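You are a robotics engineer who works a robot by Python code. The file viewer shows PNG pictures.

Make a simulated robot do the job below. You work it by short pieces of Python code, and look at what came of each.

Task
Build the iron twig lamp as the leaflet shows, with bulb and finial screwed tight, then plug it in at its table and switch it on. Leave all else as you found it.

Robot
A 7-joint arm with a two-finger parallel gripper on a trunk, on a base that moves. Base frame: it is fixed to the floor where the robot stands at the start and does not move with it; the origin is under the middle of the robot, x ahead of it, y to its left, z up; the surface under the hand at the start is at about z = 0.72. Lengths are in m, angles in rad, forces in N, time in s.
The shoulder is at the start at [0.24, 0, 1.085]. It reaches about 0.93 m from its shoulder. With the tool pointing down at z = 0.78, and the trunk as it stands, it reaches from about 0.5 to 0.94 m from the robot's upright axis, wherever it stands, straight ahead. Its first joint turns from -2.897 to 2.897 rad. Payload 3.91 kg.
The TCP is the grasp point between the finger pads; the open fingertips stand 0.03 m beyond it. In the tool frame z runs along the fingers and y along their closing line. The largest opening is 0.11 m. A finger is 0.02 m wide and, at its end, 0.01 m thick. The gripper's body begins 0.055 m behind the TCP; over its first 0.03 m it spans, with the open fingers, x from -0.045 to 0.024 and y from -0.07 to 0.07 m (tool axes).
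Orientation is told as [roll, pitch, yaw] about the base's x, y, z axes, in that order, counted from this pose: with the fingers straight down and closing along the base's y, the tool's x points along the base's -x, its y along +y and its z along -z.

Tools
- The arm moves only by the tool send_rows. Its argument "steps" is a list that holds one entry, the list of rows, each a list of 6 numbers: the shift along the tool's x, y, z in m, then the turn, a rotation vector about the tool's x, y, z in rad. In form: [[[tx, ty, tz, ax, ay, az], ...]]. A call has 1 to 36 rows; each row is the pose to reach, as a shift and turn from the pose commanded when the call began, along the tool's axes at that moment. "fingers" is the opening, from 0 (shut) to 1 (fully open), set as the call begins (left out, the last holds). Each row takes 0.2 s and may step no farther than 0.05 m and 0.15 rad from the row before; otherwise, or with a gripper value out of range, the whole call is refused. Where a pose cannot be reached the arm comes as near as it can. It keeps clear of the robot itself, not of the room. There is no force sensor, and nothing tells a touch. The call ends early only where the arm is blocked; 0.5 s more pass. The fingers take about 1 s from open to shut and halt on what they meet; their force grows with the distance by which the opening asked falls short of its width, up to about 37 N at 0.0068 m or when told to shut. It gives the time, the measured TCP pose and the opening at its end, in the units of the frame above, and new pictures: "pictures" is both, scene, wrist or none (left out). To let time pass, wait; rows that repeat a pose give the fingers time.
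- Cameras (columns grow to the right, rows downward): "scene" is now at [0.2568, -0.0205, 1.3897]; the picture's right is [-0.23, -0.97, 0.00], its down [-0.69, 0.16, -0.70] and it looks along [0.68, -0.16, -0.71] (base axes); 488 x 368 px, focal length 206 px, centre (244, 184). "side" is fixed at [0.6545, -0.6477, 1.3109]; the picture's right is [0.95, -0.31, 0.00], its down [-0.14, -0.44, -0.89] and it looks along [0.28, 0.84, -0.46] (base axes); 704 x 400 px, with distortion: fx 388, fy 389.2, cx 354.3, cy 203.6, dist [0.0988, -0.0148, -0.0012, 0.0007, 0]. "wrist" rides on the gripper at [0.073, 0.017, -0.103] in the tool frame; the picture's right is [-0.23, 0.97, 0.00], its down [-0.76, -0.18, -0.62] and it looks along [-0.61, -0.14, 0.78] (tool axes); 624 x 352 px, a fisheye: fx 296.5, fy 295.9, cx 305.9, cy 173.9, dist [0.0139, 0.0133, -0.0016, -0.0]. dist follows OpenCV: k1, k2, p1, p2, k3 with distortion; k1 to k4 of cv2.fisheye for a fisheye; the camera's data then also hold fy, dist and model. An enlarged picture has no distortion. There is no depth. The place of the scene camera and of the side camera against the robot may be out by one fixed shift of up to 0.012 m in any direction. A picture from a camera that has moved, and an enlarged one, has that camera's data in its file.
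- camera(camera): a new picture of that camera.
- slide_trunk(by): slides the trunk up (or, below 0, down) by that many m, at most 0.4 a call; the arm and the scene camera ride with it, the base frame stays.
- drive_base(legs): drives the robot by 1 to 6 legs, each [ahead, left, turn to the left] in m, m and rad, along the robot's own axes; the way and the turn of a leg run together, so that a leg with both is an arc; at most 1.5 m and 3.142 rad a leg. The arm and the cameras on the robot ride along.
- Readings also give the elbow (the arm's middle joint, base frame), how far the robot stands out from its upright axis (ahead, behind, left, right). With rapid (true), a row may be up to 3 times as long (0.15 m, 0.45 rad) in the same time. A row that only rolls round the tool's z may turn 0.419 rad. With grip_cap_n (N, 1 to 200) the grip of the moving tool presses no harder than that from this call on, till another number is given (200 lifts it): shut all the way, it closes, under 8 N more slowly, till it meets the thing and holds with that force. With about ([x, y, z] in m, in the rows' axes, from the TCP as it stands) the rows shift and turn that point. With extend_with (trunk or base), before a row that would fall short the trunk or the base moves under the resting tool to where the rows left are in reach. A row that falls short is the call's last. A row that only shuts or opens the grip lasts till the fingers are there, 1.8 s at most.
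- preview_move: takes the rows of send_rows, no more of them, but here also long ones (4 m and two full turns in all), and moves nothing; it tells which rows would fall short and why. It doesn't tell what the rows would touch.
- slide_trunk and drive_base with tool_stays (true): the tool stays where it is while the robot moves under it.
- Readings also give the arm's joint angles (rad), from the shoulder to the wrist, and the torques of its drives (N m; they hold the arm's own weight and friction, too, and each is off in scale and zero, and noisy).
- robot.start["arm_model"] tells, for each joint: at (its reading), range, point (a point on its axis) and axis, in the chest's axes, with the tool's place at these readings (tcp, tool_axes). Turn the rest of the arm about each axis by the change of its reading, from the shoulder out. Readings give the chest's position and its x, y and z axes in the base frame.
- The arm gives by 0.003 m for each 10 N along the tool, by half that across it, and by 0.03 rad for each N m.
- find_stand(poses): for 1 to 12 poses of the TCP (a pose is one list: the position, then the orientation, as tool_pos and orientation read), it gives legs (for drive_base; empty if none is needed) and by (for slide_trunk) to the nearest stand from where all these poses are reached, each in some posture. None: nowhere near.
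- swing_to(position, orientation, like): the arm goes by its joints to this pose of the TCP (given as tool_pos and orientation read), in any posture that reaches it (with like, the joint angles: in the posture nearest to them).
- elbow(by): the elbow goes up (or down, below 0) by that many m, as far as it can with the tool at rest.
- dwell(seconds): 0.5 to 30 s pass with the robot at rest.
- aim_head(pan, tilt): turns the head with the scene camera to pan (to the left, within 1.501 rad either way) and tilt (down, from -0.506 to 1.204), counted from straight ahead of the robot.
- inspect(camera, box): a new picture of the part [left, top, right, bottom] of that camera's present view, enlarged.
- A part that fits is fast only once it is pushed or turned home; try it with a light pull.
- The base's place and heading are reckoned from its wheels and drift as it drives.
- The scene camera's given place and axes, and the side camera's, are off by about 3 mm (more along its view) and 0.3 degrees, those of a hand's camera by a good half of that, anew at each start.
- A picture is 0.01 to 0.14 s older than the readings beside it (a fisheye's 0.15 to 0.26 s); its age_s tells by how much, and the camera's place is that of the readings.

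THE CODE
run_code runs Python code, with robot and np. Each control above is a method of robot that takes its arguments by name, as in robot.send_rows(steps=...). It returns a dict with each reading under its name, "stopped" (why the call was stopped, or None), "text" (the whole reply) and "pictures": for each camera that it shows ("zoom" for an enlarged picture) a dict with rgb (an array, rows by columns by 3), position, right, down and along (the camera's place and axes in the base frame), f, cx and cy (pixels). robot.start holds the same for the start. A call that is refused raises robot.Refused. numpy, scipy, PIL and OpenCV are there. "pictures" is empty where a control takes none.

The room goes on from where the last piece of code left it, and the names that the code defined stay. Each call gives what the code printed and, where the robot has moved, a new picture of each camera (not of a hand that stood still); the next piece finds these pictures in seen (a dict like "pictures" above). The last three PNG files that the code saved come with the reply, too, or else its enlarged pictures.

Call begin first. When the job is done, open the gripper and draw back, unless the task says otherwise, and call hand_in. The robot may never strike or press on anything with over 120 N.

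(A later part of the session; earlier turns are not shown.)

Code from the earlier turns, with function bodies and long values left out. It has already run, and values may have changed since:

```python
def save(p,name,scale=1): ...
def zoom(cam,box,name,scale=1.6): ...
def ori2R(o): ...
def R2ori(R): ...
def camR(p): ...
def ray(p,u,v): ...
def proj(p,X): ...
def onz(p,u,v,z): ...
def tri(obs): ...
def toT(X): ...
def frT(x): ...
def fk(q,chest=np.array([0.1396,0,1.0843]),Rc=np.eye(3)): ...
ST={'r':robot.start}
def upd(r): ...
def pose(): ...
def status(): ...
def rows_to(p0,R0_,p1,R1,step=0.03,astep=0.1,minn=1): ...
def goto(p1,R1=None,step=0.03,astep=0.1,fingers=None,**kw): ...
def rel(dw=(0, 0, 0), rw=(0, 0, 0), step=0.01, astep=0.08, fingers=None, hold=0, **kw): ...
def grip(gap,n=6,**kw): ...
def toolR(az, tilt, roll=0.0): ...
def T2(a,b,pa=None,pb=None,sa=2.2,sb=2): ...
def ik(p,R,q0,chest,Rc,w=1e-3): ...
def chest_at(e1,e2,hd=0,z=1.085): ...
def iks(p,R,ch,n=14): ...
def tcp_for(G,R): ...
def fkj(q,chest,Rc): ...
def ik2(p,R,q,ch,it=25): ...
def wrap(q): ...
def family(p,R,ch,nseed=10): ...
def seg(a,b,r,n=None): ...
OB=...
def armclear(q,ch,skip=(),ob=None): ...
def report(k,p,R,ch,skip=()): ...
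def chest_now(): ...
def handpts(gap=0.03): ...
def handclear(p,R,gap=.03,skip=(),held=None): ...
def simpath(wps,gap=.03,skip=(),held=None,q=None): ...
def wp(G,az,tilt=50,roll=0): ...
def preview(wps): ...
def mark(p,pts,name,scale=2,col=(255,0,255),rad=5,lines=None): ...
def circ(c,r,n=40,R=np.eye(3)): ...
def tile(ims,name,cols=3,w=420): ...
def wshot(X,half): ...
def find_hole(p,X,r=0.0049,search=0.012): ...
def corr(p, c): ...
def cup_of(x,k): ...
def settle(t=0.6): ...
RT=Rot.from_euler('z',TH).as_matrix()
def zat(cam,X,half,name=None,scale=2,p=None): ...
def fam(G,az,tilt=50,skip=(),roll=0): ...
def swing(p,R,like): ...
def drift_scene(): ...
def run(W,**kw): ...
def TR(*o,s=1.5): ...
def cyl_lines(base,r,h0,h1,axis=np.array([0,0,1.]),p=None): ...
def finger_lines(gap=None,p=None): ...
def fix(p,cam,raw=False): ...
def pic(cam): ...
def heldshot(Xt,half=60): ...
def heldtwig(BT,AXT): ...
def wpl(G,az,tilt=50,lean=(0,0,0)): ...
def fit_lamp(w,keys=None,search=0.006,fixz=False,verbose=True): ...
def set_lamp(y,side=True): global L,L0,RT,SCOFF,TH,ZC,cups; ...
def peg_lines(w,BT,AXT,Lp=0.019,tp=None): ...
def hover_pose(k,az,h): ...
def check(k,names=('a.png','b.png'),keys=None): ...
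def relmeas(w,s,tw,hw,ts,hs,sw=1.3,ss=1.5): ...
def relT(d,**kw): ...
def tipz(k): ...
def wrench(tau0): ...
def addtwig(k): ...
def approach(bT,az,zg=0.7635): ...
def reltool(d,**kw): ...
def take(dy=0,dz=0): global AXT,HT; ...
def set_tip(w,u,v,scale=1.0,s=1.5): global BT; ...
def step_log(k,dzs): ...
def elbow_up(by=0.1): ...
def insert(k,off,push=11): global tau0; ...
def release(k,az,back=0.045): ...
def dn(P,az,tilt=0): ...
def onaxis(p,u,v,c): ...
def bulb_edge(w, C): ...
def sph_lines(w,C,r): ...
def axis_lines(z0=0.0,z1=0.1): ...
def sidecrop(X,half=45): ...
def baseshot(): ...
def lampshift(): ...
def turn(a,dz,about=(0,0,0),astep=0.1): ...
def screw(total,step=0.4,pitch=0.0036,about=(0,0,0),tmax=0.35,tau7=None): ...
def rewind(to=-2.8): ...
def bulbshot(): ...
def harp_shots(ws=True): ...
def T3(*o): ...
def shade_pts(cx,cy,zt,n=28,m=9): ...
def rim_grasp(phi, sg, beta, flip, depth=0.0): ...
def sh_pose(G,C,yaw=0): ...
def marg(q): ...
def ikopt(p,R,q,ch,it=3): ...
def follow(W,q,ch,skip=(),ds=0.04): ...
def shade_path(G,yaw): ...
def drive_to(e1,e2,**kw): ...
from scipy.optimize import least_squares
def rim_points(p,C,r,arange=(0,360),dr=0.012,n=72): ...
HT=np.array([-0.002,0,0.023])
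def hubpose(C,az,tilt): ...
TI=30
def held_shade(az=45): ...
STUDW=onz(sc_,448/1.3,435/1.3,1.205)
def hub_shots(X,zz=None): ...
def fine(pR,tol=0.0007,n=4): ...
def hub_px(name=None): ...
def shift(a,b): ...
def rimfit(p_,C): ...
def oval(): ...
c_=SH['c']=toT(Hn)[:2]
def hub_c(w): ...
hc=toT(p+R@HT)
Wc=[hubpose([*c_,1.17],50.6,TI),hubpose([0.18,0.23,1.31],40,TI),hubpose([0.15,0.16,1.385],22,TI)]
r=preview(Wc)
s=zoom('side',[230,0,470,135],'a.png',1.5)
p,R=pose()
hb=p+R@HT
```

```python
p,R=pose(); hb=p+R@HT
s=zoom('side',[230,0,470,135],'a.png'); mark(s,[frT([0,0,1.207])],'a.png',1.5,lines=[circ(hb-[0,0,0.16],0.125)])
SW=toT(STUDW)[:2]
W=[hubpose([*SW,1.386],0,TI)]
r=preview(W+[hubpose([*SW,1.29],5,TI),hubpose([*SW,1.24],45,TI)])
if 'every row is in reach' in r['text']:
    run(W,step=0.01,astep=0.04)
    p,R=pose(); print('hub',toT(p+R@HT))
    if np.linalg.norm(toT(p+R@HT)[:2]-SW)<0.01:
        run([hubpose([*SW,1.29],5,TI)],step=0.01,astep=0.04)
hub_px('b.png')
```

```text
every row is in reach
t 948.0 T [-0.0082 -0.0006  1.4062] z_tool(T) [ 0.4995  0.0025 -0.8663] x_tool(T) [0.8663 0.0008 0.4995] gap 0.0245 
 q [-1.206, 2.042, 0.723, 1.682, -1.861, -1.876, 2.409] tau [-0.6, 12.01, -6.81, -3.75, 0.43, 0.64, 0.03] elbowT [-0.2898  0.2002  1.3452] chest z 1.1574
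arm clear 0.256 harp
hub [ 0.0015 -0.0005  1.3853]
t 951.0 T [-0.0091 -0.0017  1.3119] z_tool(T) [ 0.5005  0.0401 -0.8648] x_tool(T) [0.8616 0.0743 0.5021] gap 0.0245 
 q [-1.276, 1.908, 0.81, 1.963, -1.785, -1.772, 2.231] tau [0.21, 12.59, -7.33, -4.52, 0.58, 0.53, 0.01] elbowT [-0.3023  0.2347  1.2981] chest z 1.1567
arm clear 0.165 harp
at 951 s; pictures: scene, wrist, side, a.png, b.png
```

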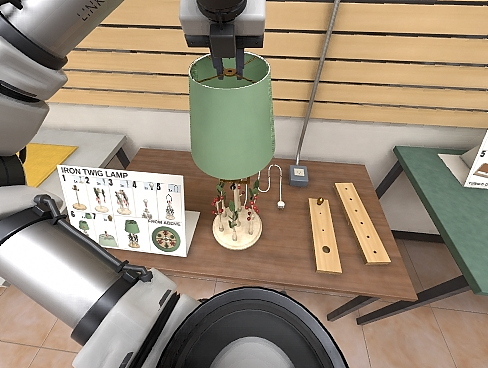

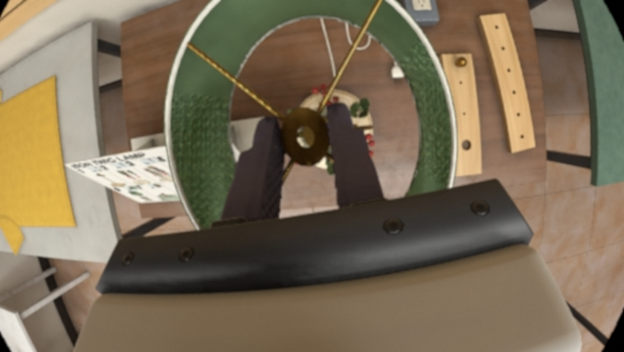

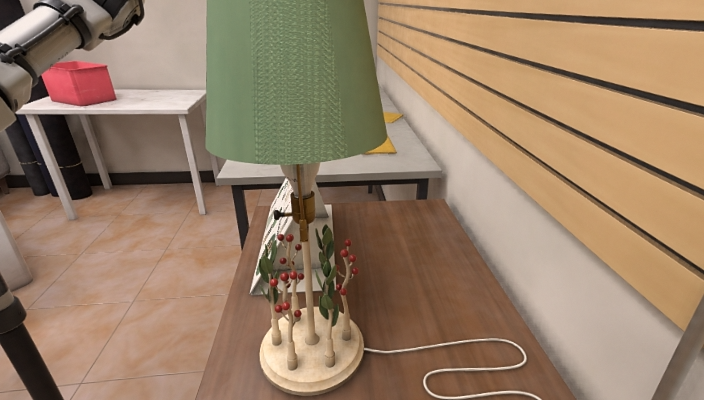

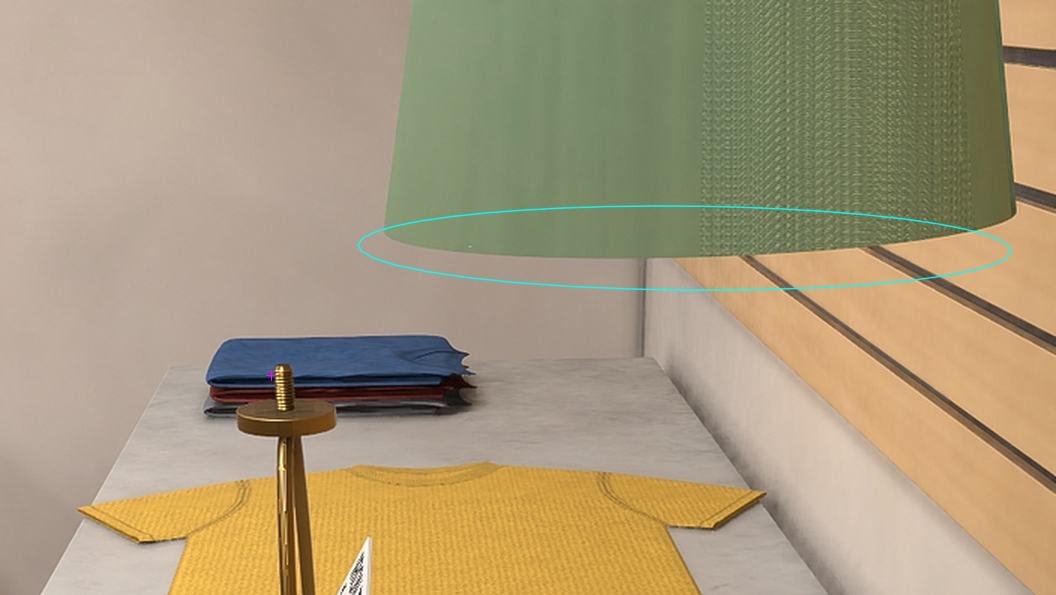

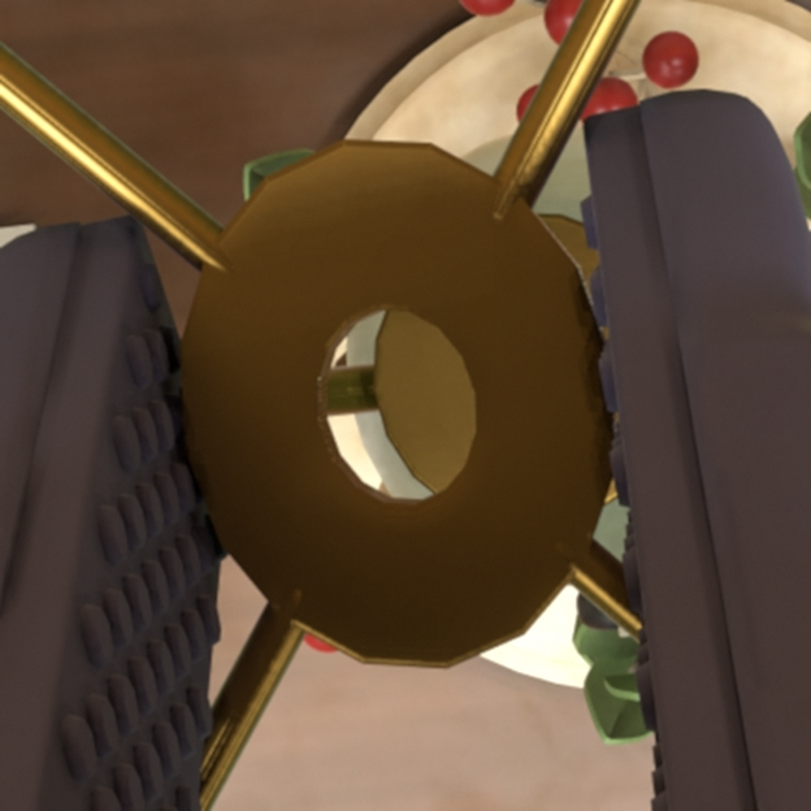

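```python
run([hubpose([*SW,1.255],25,TI),hubpose([*SW,1.235],45,TI)],step=0.008,astep=0.04)
run([hubpose([*SW,1.217],45,TI)],step=0.005)
def shade_shots():
    p,R=pose(); hb=p+R@HT; print('hub',toT(hb))
    w=zat('wrist',hb,35); mark(w,[STUDW,hb],'a.png',1.3)
    c=zat('scene',(hb+STUDW)/2,18); mark(c,[STUDW,hb],'b.png',2)
    s=zat('side',hb,85); mark(s,[STUDW,hb],'c.png',1.5)
    return w,c,s
w,c,s=shade_shots()
```

```text
t 956.2 T [-0.0079 -0.0073  1.2572] z_tool(T) [ 0.3536  0.3528 -0.8663] x_tool(T) [0.6194 0.6057 0.4995] gap 0.0245 
 q [-1.225, 2.072, 1.038, 2.032, -1.733, -1.836, 1.489] tau [0.03, 10.91, -8.02, -4.66, 0.69, 0.07, 0.03] elbowT [-0.2911  0.1997  1.3438] chest z 1.1593
arm clear 0.116 harp
t 957.8 T [-0.0042 -0.0069  1.2388] z_tool(T) [ 0.3481  0.3571 -0.8668] x_tool(T) [0.6137 0.6122 0.4986] gap 0.0245 
 q [-1.218, 2.049, 1.073, 2.065, -1.707, -1.819, 1.457] tau [-0.18, 11.78, -7.99, -4.92, 0.67, -0.05, -0.02] elbowT [-0.2873  0.2036  1.3395] chest z 1.1593
arm clear 0.097 harp
hub [0.0026 0.0001 1.2179]
at 958 s; pictures: scene, wrist, side, a.png, b.png, c.png
```

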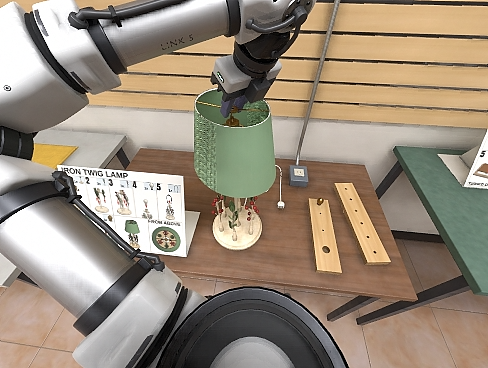

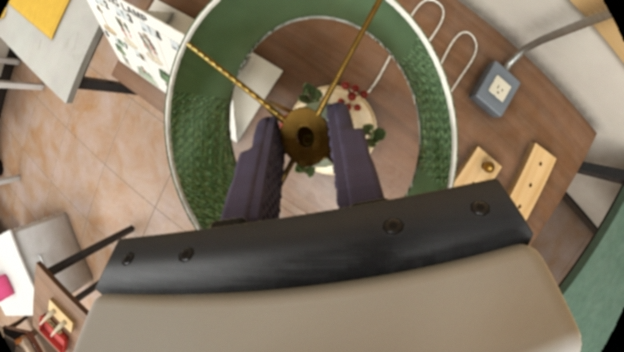

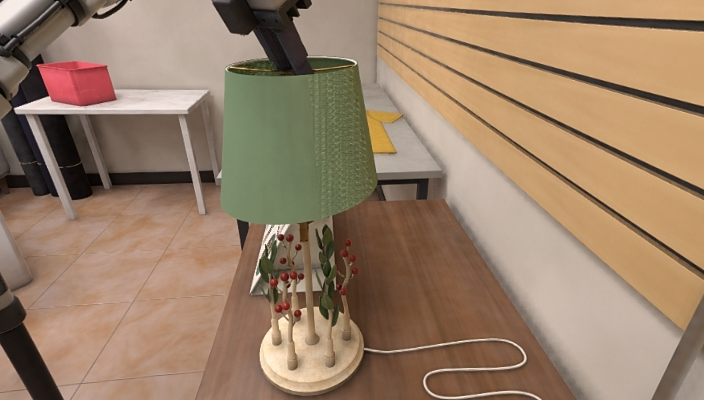

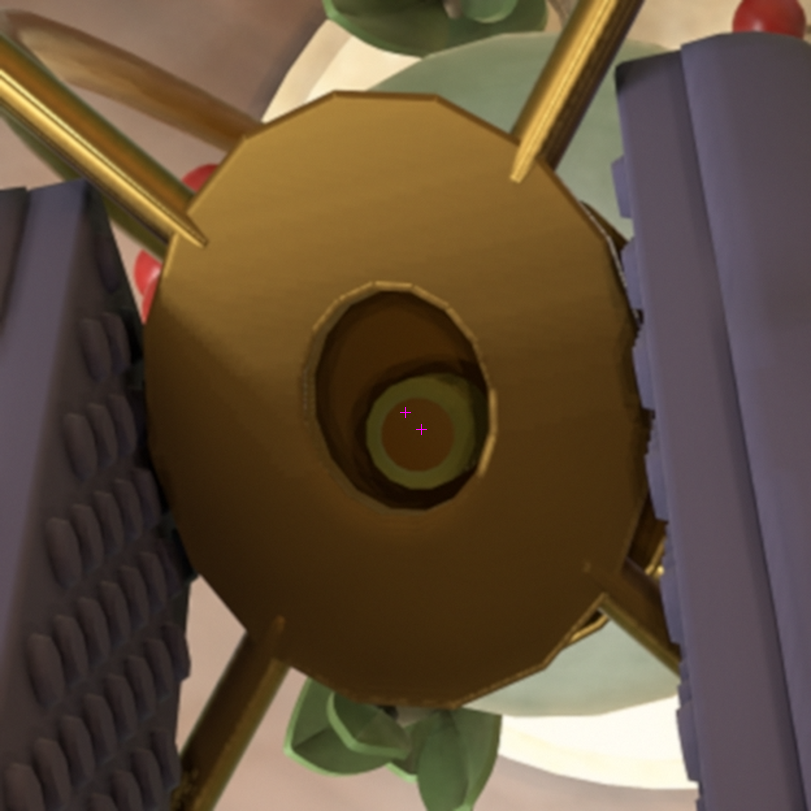

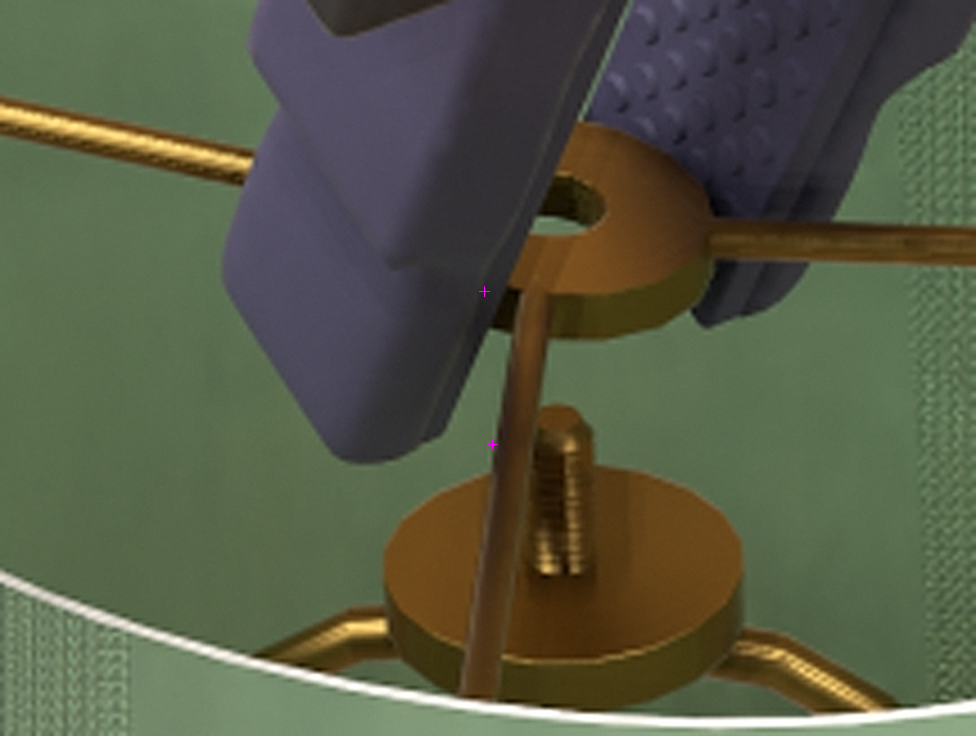

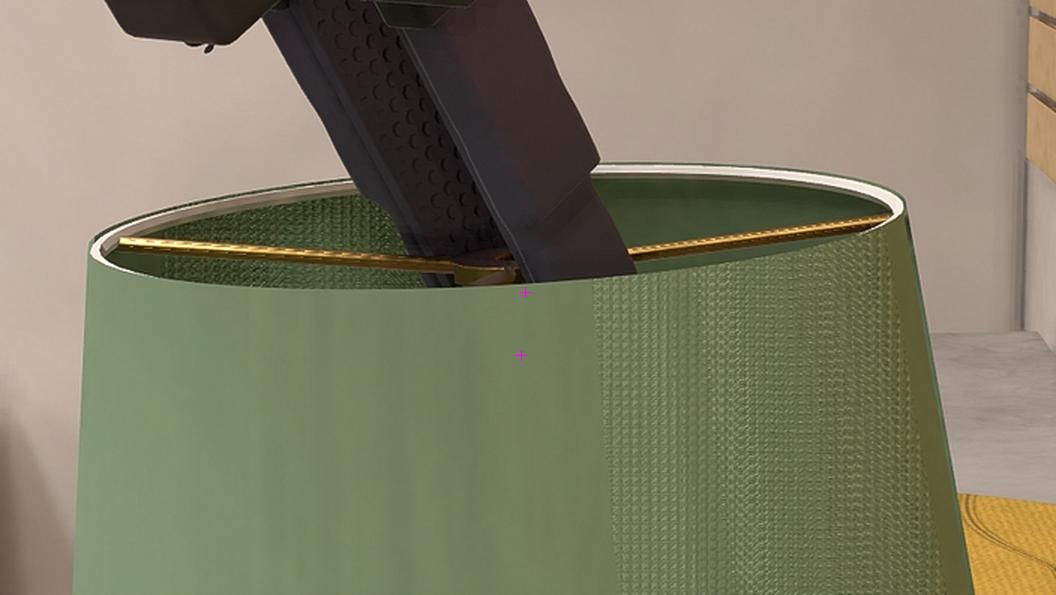

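```python
p,R=pose(); hz=(p+R@HT)[2]+0.003
a=onz(w,400/1.3,397/1.3,hz); b=onz(w,418/1.3,434/1.3,1.204); d=(b-a)@RT; print(d)
relT([d[0],d[1],-0.003]); tau0=np.array(ST['r']['joint torques'])
for i in range(2):
    relT([0,0,-0.003]); p,R=pose(); print(toT(p+R@HT),wrench(tau0))
w,c,s=shade_shots()
```

```text
[-0.0027 -0.0005 -0.0169]
[-0.0007 -0.0002  1.2112] [ 1.2565 -0.1242 -0.7511]
[-0.0011 -0.0004  1.2066] [-0.8859  0.1129 -0.4215]
hub [-0.0011 -0.0004  1.2066]
at 961 s; pictures: scene, wrist, side, a.png, b.png, c.png
```

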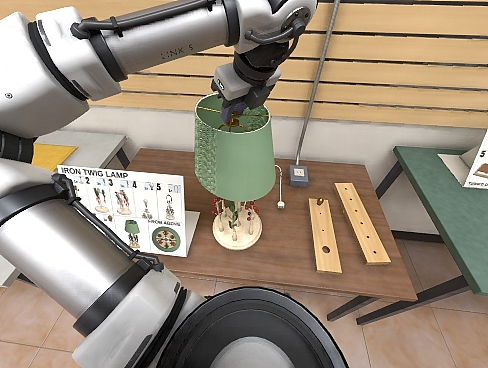

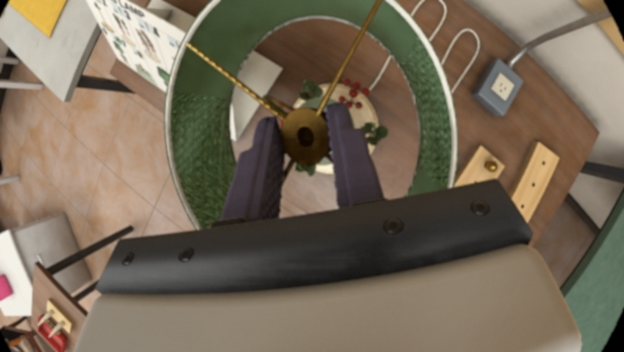

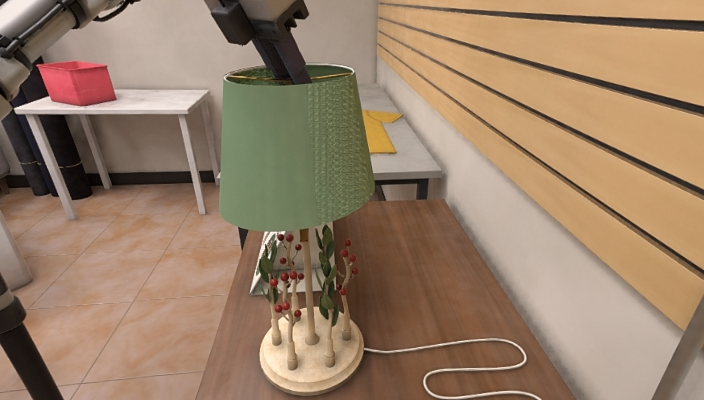

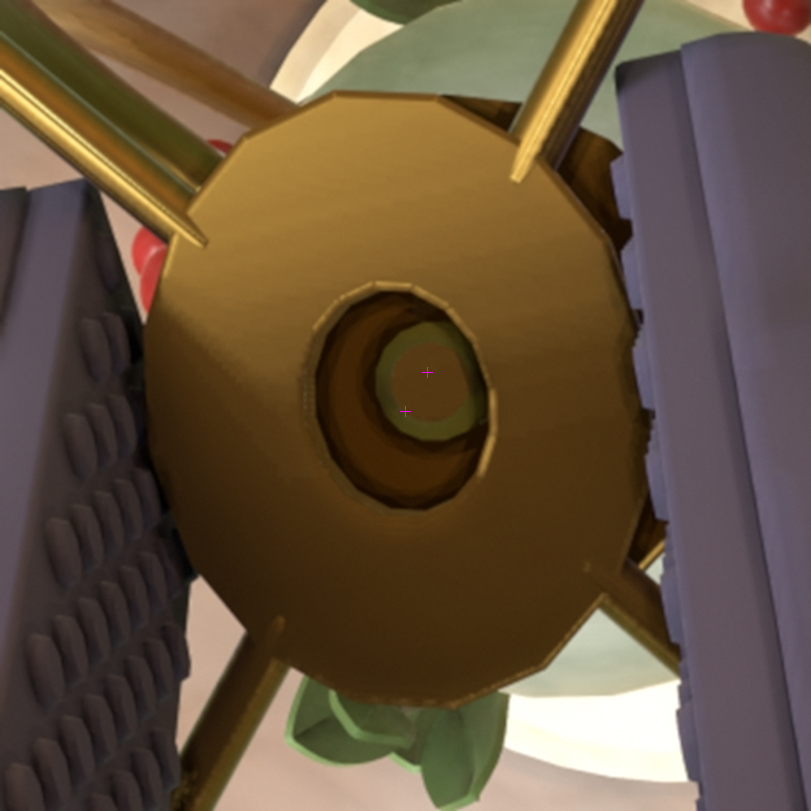

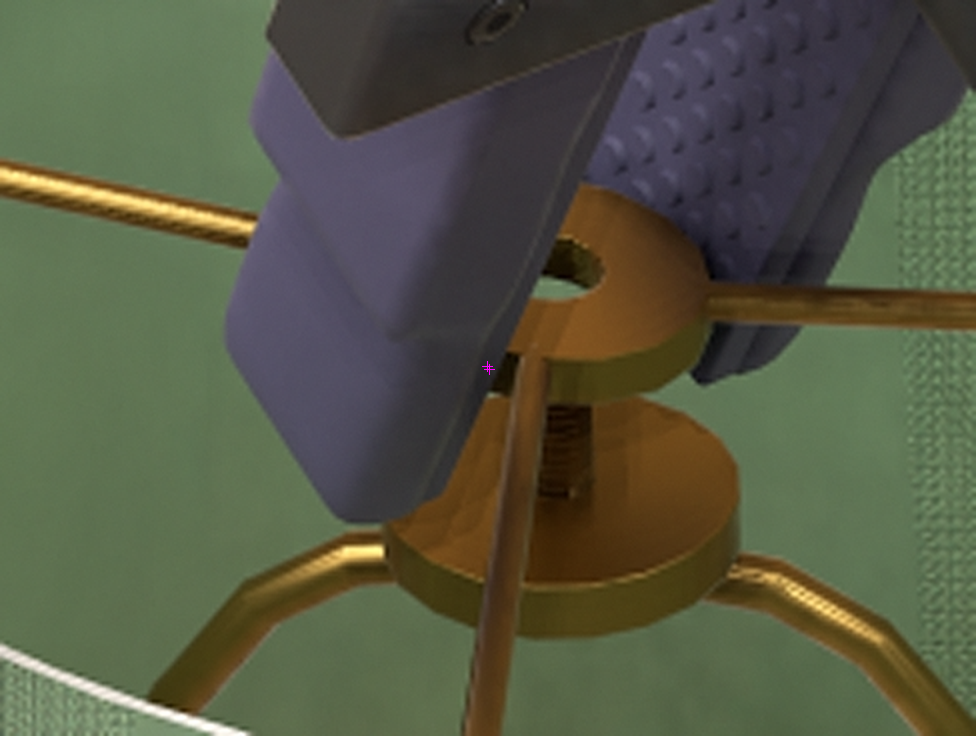

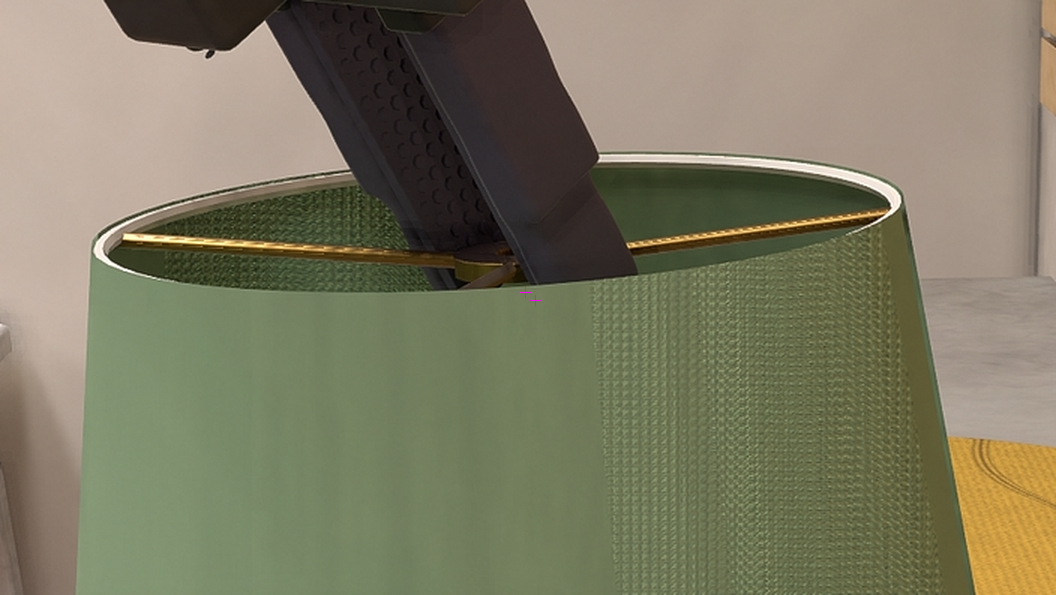

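```python
p,R=pose(); hz=(p+R@HT)[2]+0.003
a=onz(w,400/1.3,397/1.3,hz); b=onz(w,430/1.3,382/1.3,1.204); d=(b-a)@RT; print(d)
relT([d[0]*.9,d[1]*.9,-0.001]); p,R=pose(); print(toT(p+R@HT))
for i in range(6):
    relT([0,0,-0.0016]); p,R=pose(); F=wrench(tau0); print(toT(p+R@HT),F)
    if F[2]>2.5 or toT(p+R@HT)[2]<1.1995: break
w,c,s=shade_shots()
```

```text
[ 0.0009 -0.0004 -0.0056]
[0.0013 0.0002 1.2063]
[0.0004 0.     1.2035] [ 0.1123 -0.0931 -0.8526]
[ 0.0008 -0.0004  1.204 ] [-1.3997  0.1581 -0.735 ]
[-0.0005 -0.0004  1.2027] [ 1.3515 -0.2526 -1.2121]
[-0.      0.0009  1.2007] [1.6114 0.0349 4.1527]
hub [-0.      0.0009  1.2007]
at 967 s; pictures: scene, wrist, side, a.png, b.png, c.png
```

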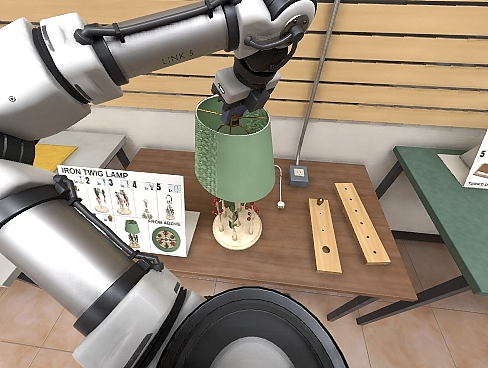

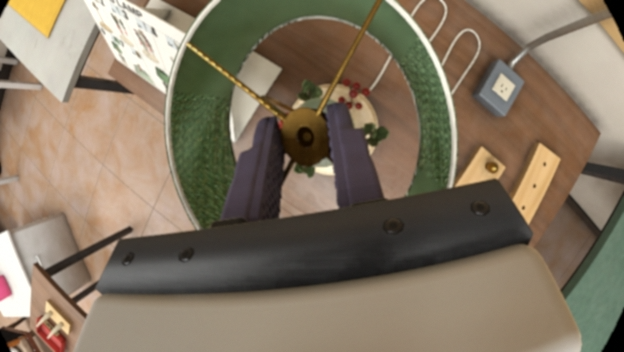

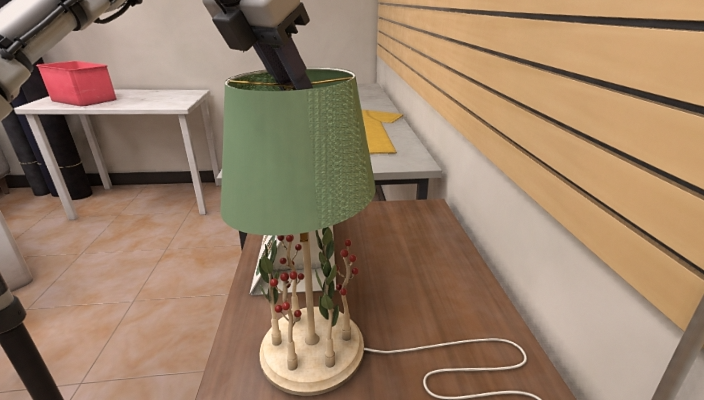

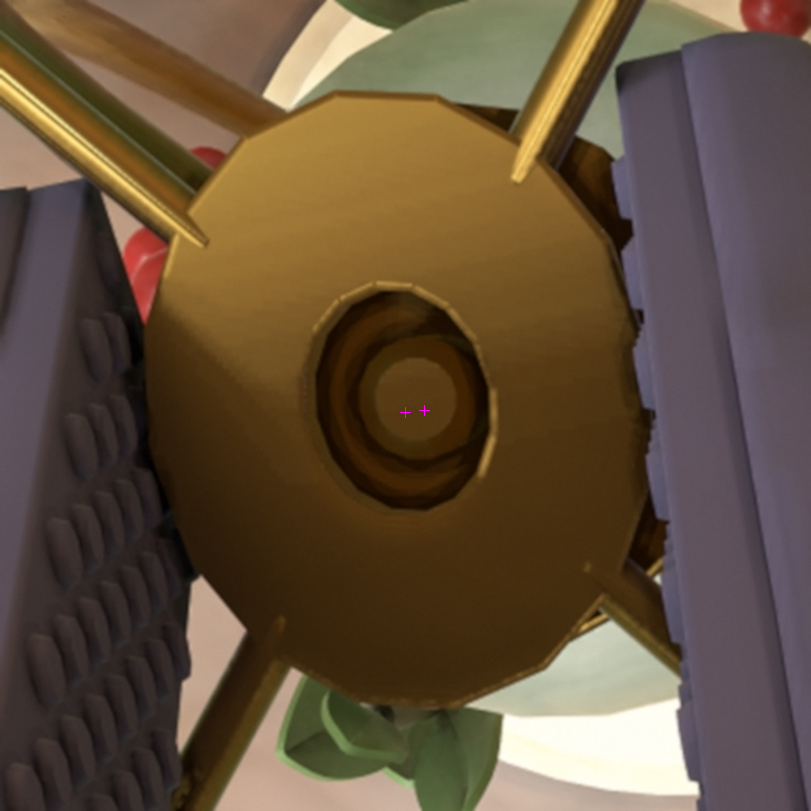

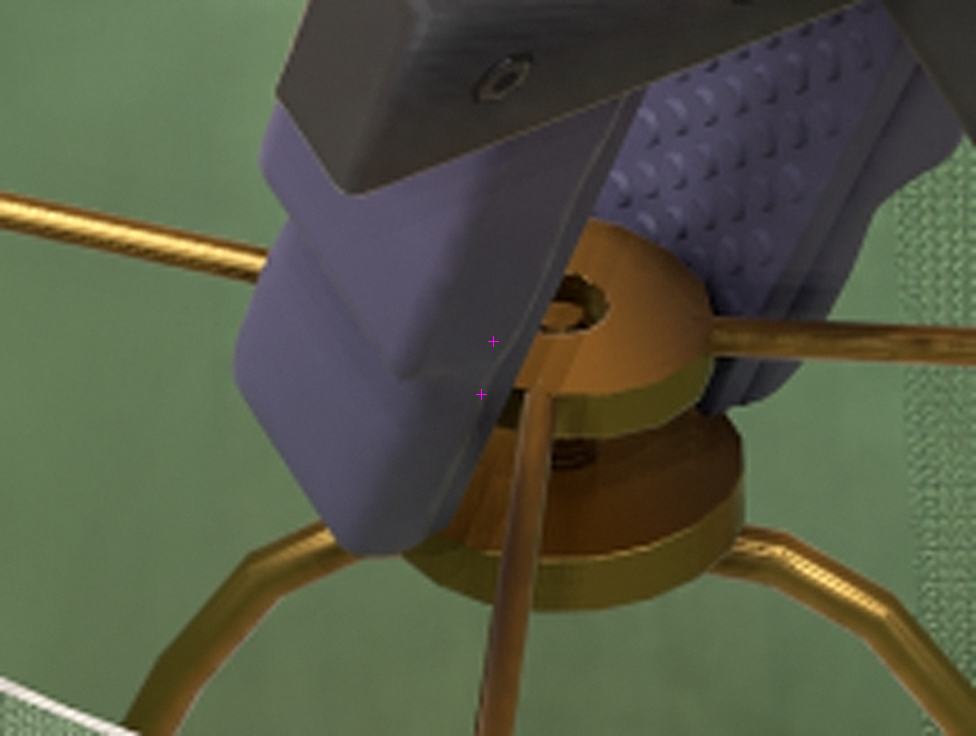

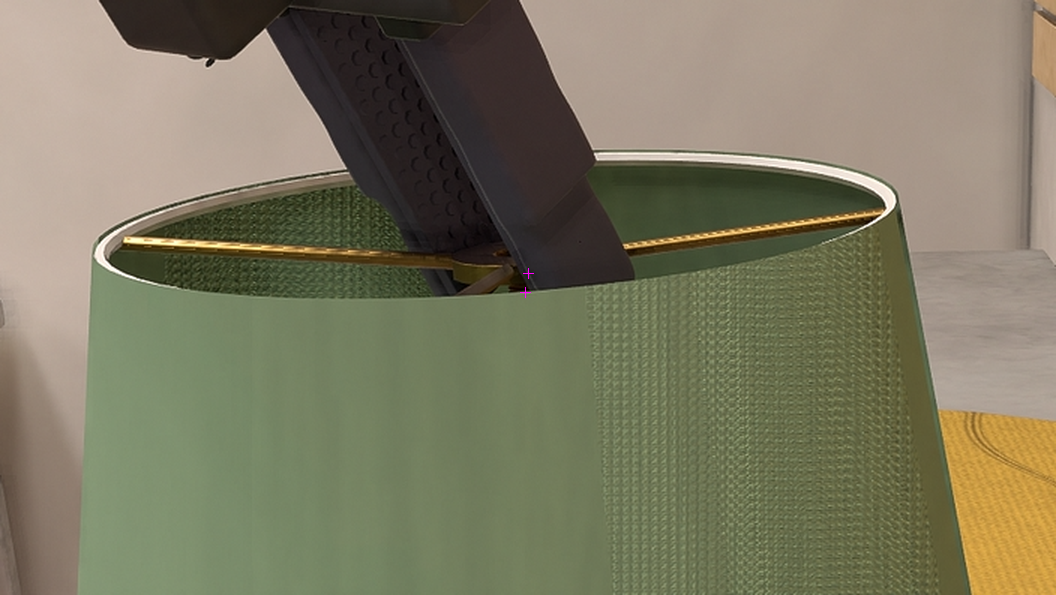

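```python
relT([0,0,0.0008]); print(wrench(tau0))
r=grip(0.032,6); settle(1.5); print(ST['r']['finger_gap'],wrench(tau0))
w,c,s=shade_shots(); print(lampshift())
```

```text
[-2.1317  0.7544  1.9355]
0.0328 [-0.3281 -0.1281  0.1342]
hub [-0.0005 -0.001   1.2016]
[(0, 0), (0, 0), (0, 0)]
at 972 s; pictures: scene, wrist, side, a.png, b.png, c.png
```

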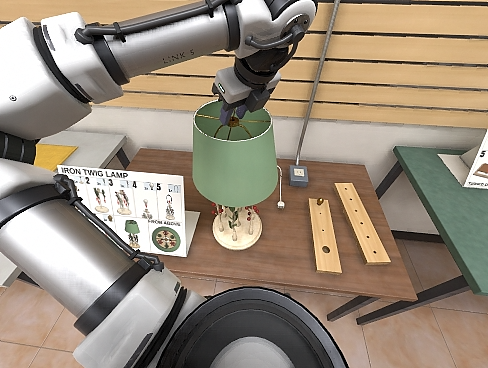

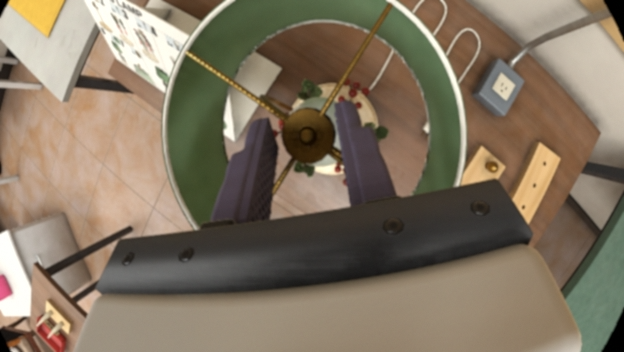

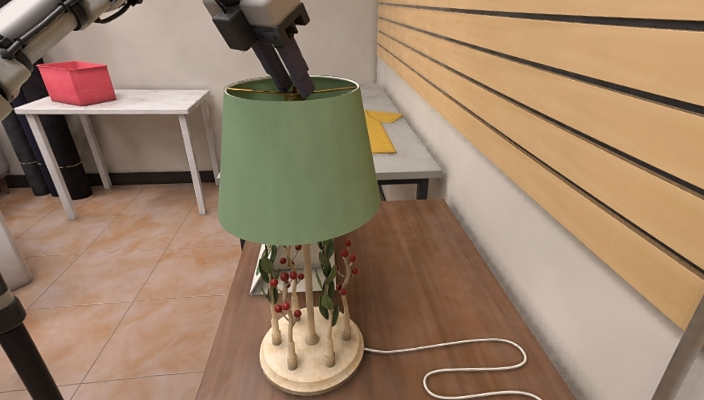

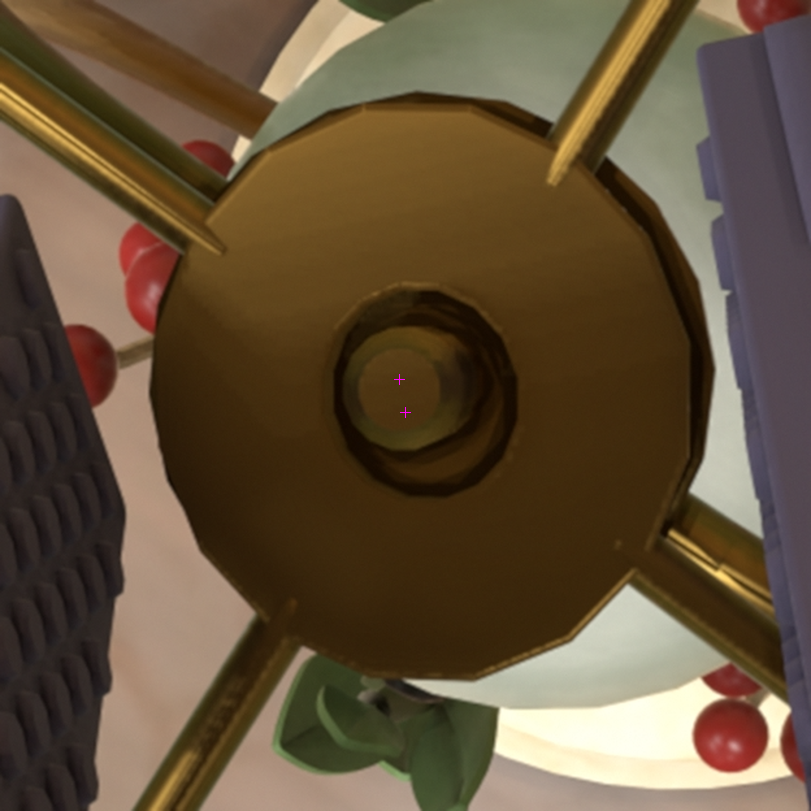

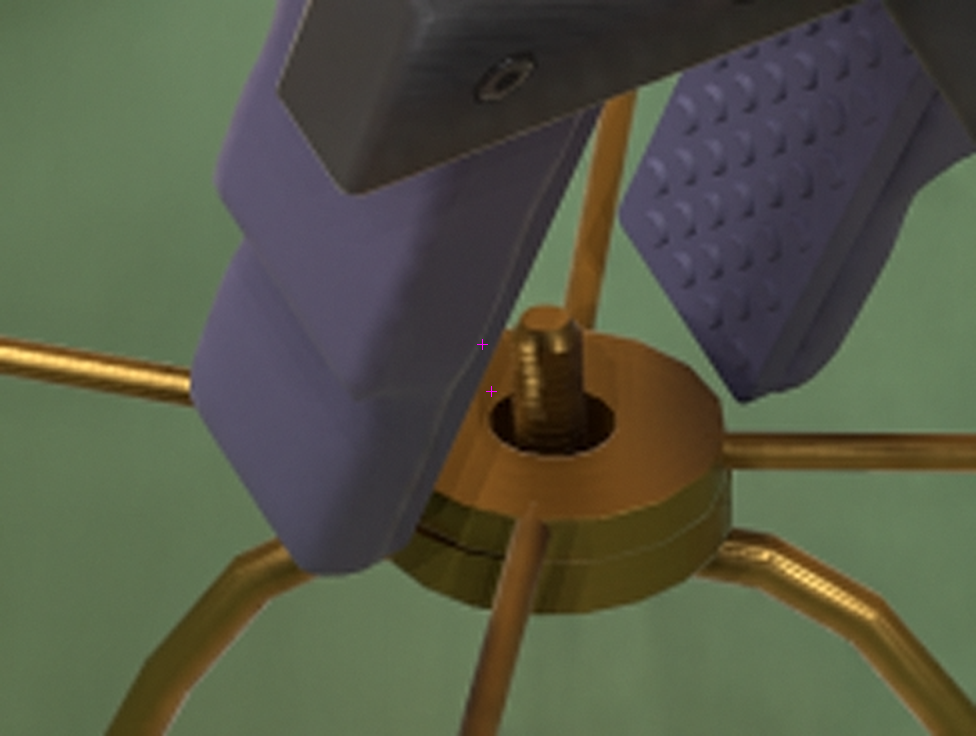

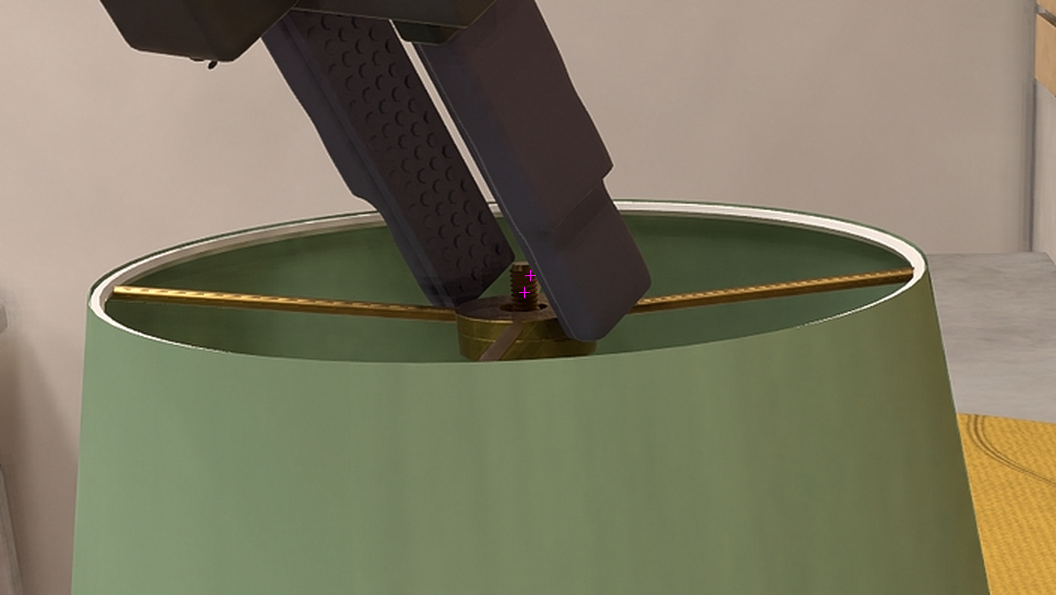

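```python
def oval2(az=45,zr=1.2005):
    p_=pic('wrist'); C=frT([*SW,zr]); pts=rim_points(p_,C,0.085,dr=0.014)
    P=np.array([toT(onz(p_,*uv,zr)) for uv,a in pts]); a0=np.radians(az); U=np.array([[np.cos(a0),np.sin(a0)],[-np.sin(a0),np.cos(a0)]])
    f=least_squares(lambda x:(np.linalg.norm(((P[:,:2]-x[:2])@U.T)/x[2:],axis=1)-1)*.088,[*SW,.088,.085],loss='soft_l1',f_scale=.0005)
    print('t',ST['r']['time'],len(P),f.x,'rms %.5f'%np.std(f.fun)); return f.x
oval2()
dy=0
for i in range(5):
    reltool([0,-0.0009,0]); dy-=0.0009; settle(); x=oval2(); p,R=pose(); print(toT(p+R@HT),wrench(tau0))
    if x[3]/x[2]>0.985: break
w,c,s=shade_shots()
```

```text
t 971.5 22 [-0.0026  0.0009  0.0928  0.0851] rms 0.00270
t 973.0 23 [-0.0022  0.0007  0.0929  0.0849] rms 0.00270
[-0.0004 -0.0011  1.2016] [ 0.0571 -0.1957  1.0399]
t 974.8 28 [-0.0026  0.0004  0.091   0.0901] rms 0.00139
[-0.0018  0.0004  1.2009] [ 0.3122 -0.5269  2.2104]
hub [-0.0018  0.0004  1.2009]
at 975 s; pictures: scene, wrist, side, a.png, b.png, c.png
```

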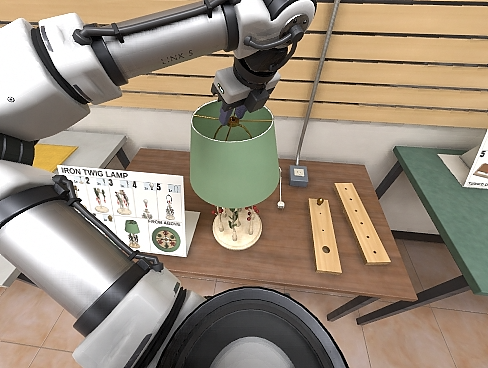

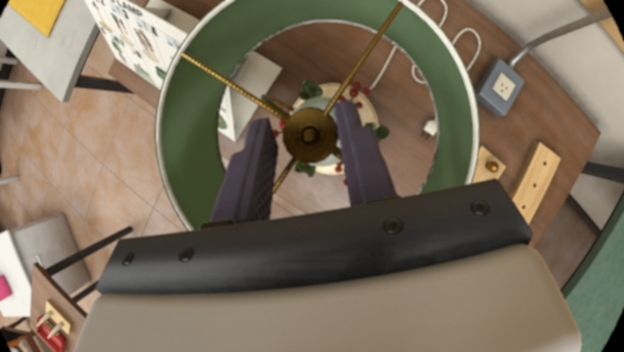

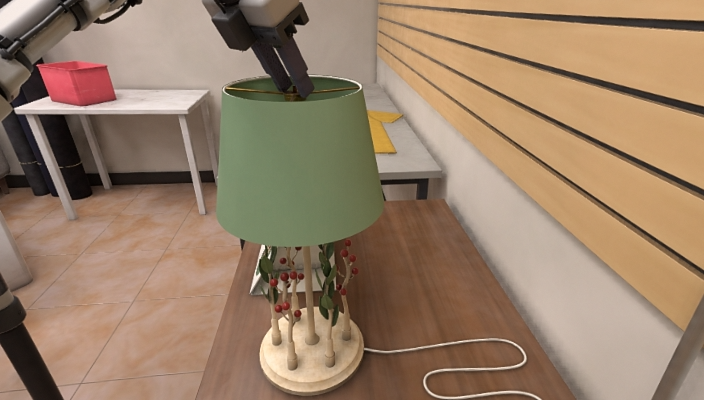

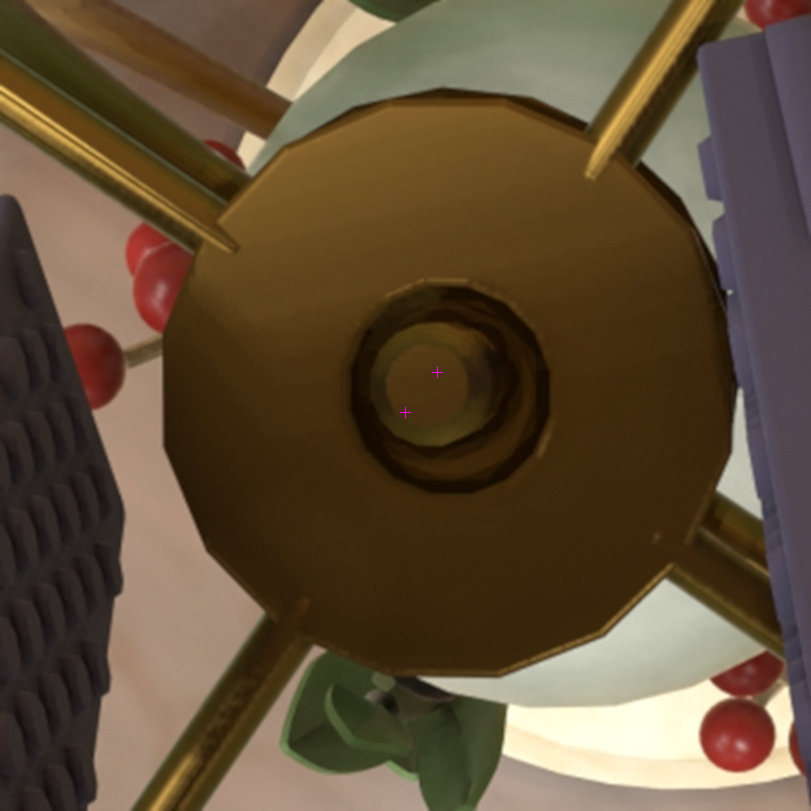

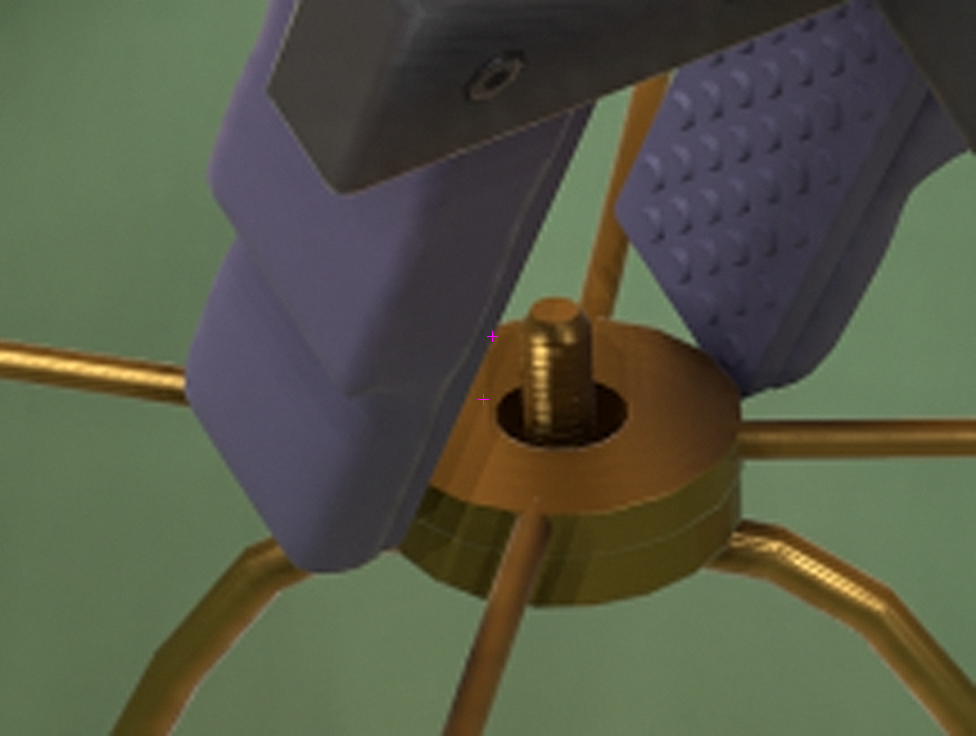

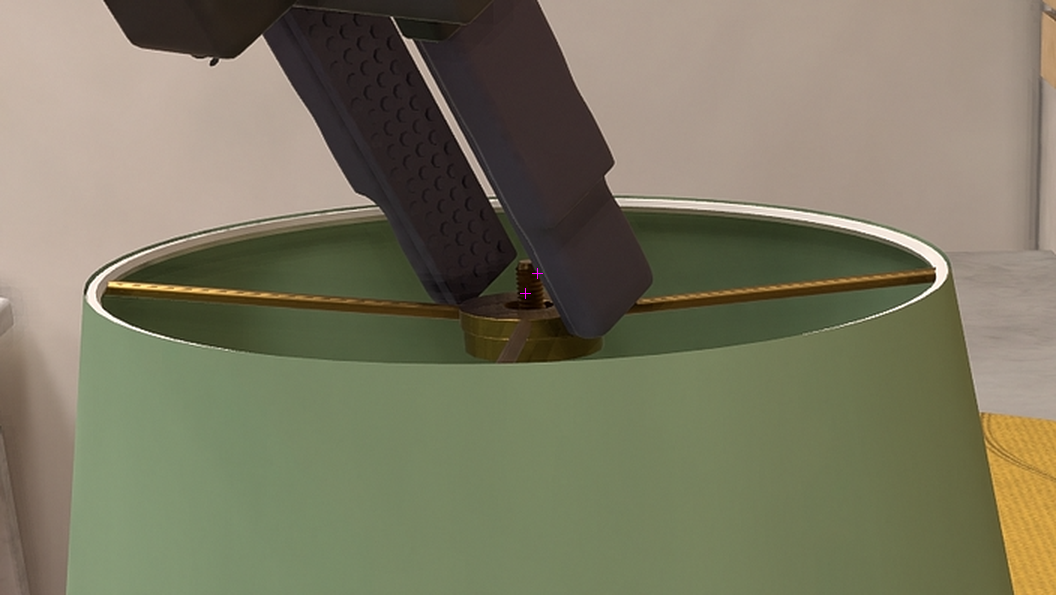

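```python
reltool([0,0.0012,0]); grip(0.042,4); relT([0,0,0.012],step=0.004)
run([hubpose([*SW,1.255],45,TI)],step=0.01); x=oval2()
OB['shade']=shade_pts(0,0,1.203,32,9)
OB['shadetop']=np.array([[r_*np.cos(a),r_*np.sin(a),1.198,.003] for r_ in (0,.02,.04,.06,.08) for a in np.linspace(0,2*np.pi,16,endpoint=False)])
FIN=np.array([0.1361,-0.3264,0.764])
c=zat('scene',frT(FIN),14,'a.png',2); s=zoom('side',[150,50,450,220],'b.png',1.5)
for stand in [(-.72,-.26),(-.76,-.26),(-.76,-.34),(-.80,-.26)]:
  ch=chest_at(*stand,0,1.162)
  for P_ in ([0,0,1.25],[0,0,1.27],[FIN[0],FIN[1],0.78],[FIN[0],FIN[1],1.0]):
        F=family(*dn(P_,0),ch); F=[q for q in F if q[2]>0 and q[5]<0 and q[0]<0.5]
        if len(F)==0: print(stand,P_,'none'); continue
        q=max(F,key=lambda q:(marg(q)+np.array([0,.05,0,0,0,0,0])).min())
        print(stand,np.round(P_,2),q.round(2),'%.3f %s'%armclear(q,ch),toT(fkj(q,*ch)[2][3]).round(2))
```

```text
t 980.7 T [-0.0058 -0.0069  1.2757] z_tool(T) [ 0.3619  0.3469 -0.8653] x_tool(T) [0.6102 0.6136 0.5012] gap 0.0423 
 q [-1.215, 2.077, 1.009, 1.988, -1.738, -1.866, 1.504] tau [-0.03, 11.19, -6.95, -4.67, 0.56, 0.05, -0.02] elbowT [-0.2907  0.1975  1.3473] chest z 1.1588
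arm clear 0.132 harp
t 980.7 43 [-0.0018  0.0002  0.089   0.0908] rms 0.00162
(-0.72, -0.26) [0.   0.   1.25] [-1.22  2.04  1.37  1.28 -1.99 -1.88 -0.17] 0.108 harp [-0.34  0.03  1.33]
(-0.72, -0.26) [0.   0.   1.27] [-1.2   2.07  1.36  1.23 -1.99 -1.91 -0.15] 0.128 harp [-0.34  0.02  1.34]
(-0.72, -0.26) [ 0.14 -0.33  0.78] [-0.47  1.4   1.82  1.14 -1.51 -1.28 -0.7 ] 0.008 shade [-0.15 -0.13  1.09]
(-0.72, -0.26) [ 0.14 -0.33  1.  ] [-0.53  1.73  1.67  1.27 -1.75 -1.53 -0.73] 0.025 shade [-0.15 -0.11  1.21]
(-0.76, -0.26) [0.   0.   1.25] [-1.08  2.06  1.46  1.1  -1.97 -1.87 -0.1 ] 0.108 harp [-0.34  0.    1.33]
(-0.76, -0.26) [0.   0.   1.27] [-1.06  2.1   1.49  1.04 -2.01 -1.89 -0.07] 0.128 harp [-0.34 -0.01  1.35]
(-0.76, -0.26) [ 0.14 -0.33  0.78] [-0.34  1.39  1.81  0.87 -1.58 -1.28 -0.55] 0.056 shade [-0.18 -0.18  1.09]
(-0.76, -0.26) [ 0.14 -0.33  1.  ] [-0.41  1.74  1.74  1.03 -1.8  -1.52 -0.6 ] 0.069 shade [-0.18 -0.15  1.22]
(-0.76, -0.34) [0.   0.   1.25] [-1.04  2.09  1.65  0.83 -2.02 -1.86  0.16] 0.108 harp [-0.33 -0.09  1.34]
(-0.76, -0.34) [0.   0.   1.27] [-1.    2.09  1.6   0.75 -1.95 -1.92  0.19] 0.128 harp [-0.32 -0.09  1.34]
(-0.76, -0.34) [ 0.14 -0.33  0.78] [-0.47  1.41  1.85  0.89 -1.62 -1.26 -0.44] 0.066 fin [-0.19 -0.21  1.1 ]
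(-0.76, -0.34) [ 0.14 -0.33  1.  ] [-0.54  1.73  1.72  1.05 -1.78 -1.52 -0.49] 0.104 shade [-0.2  -0.19  1.21]
(-0.8, -0.26) [0.   0.   1.25] [-0.92  2.06  1.57  0.86 -1.96 -1.88 -0.01] 0.108 harp [-0.34 -0.03  1.33]
(-0.8, -0.26) [0.   0.   1.27] [-0.88  2.08  1.58  0.78 -1.95 -1.92  0.03] 0.128 harp [-0.33 -0.04  1.34]
(-0.8, -0.26) [ 0.14 -0.33  0.78] [-0.04  1.2   0.84  0.35 -0.78 -1.45 -0.22] 0.066 fin [-0.21 -0.27  1.05]
(-0.8, -0.26) [ 0.14 -0.33  1.  ] [-0.24  1.73  1.82  0.7  -1.86 -1.53 -0.43] 0.118 shade [-0.21 -0.21  1.21]
at 981 s; pictures: scene, wrist, side, a.png, b.png
```

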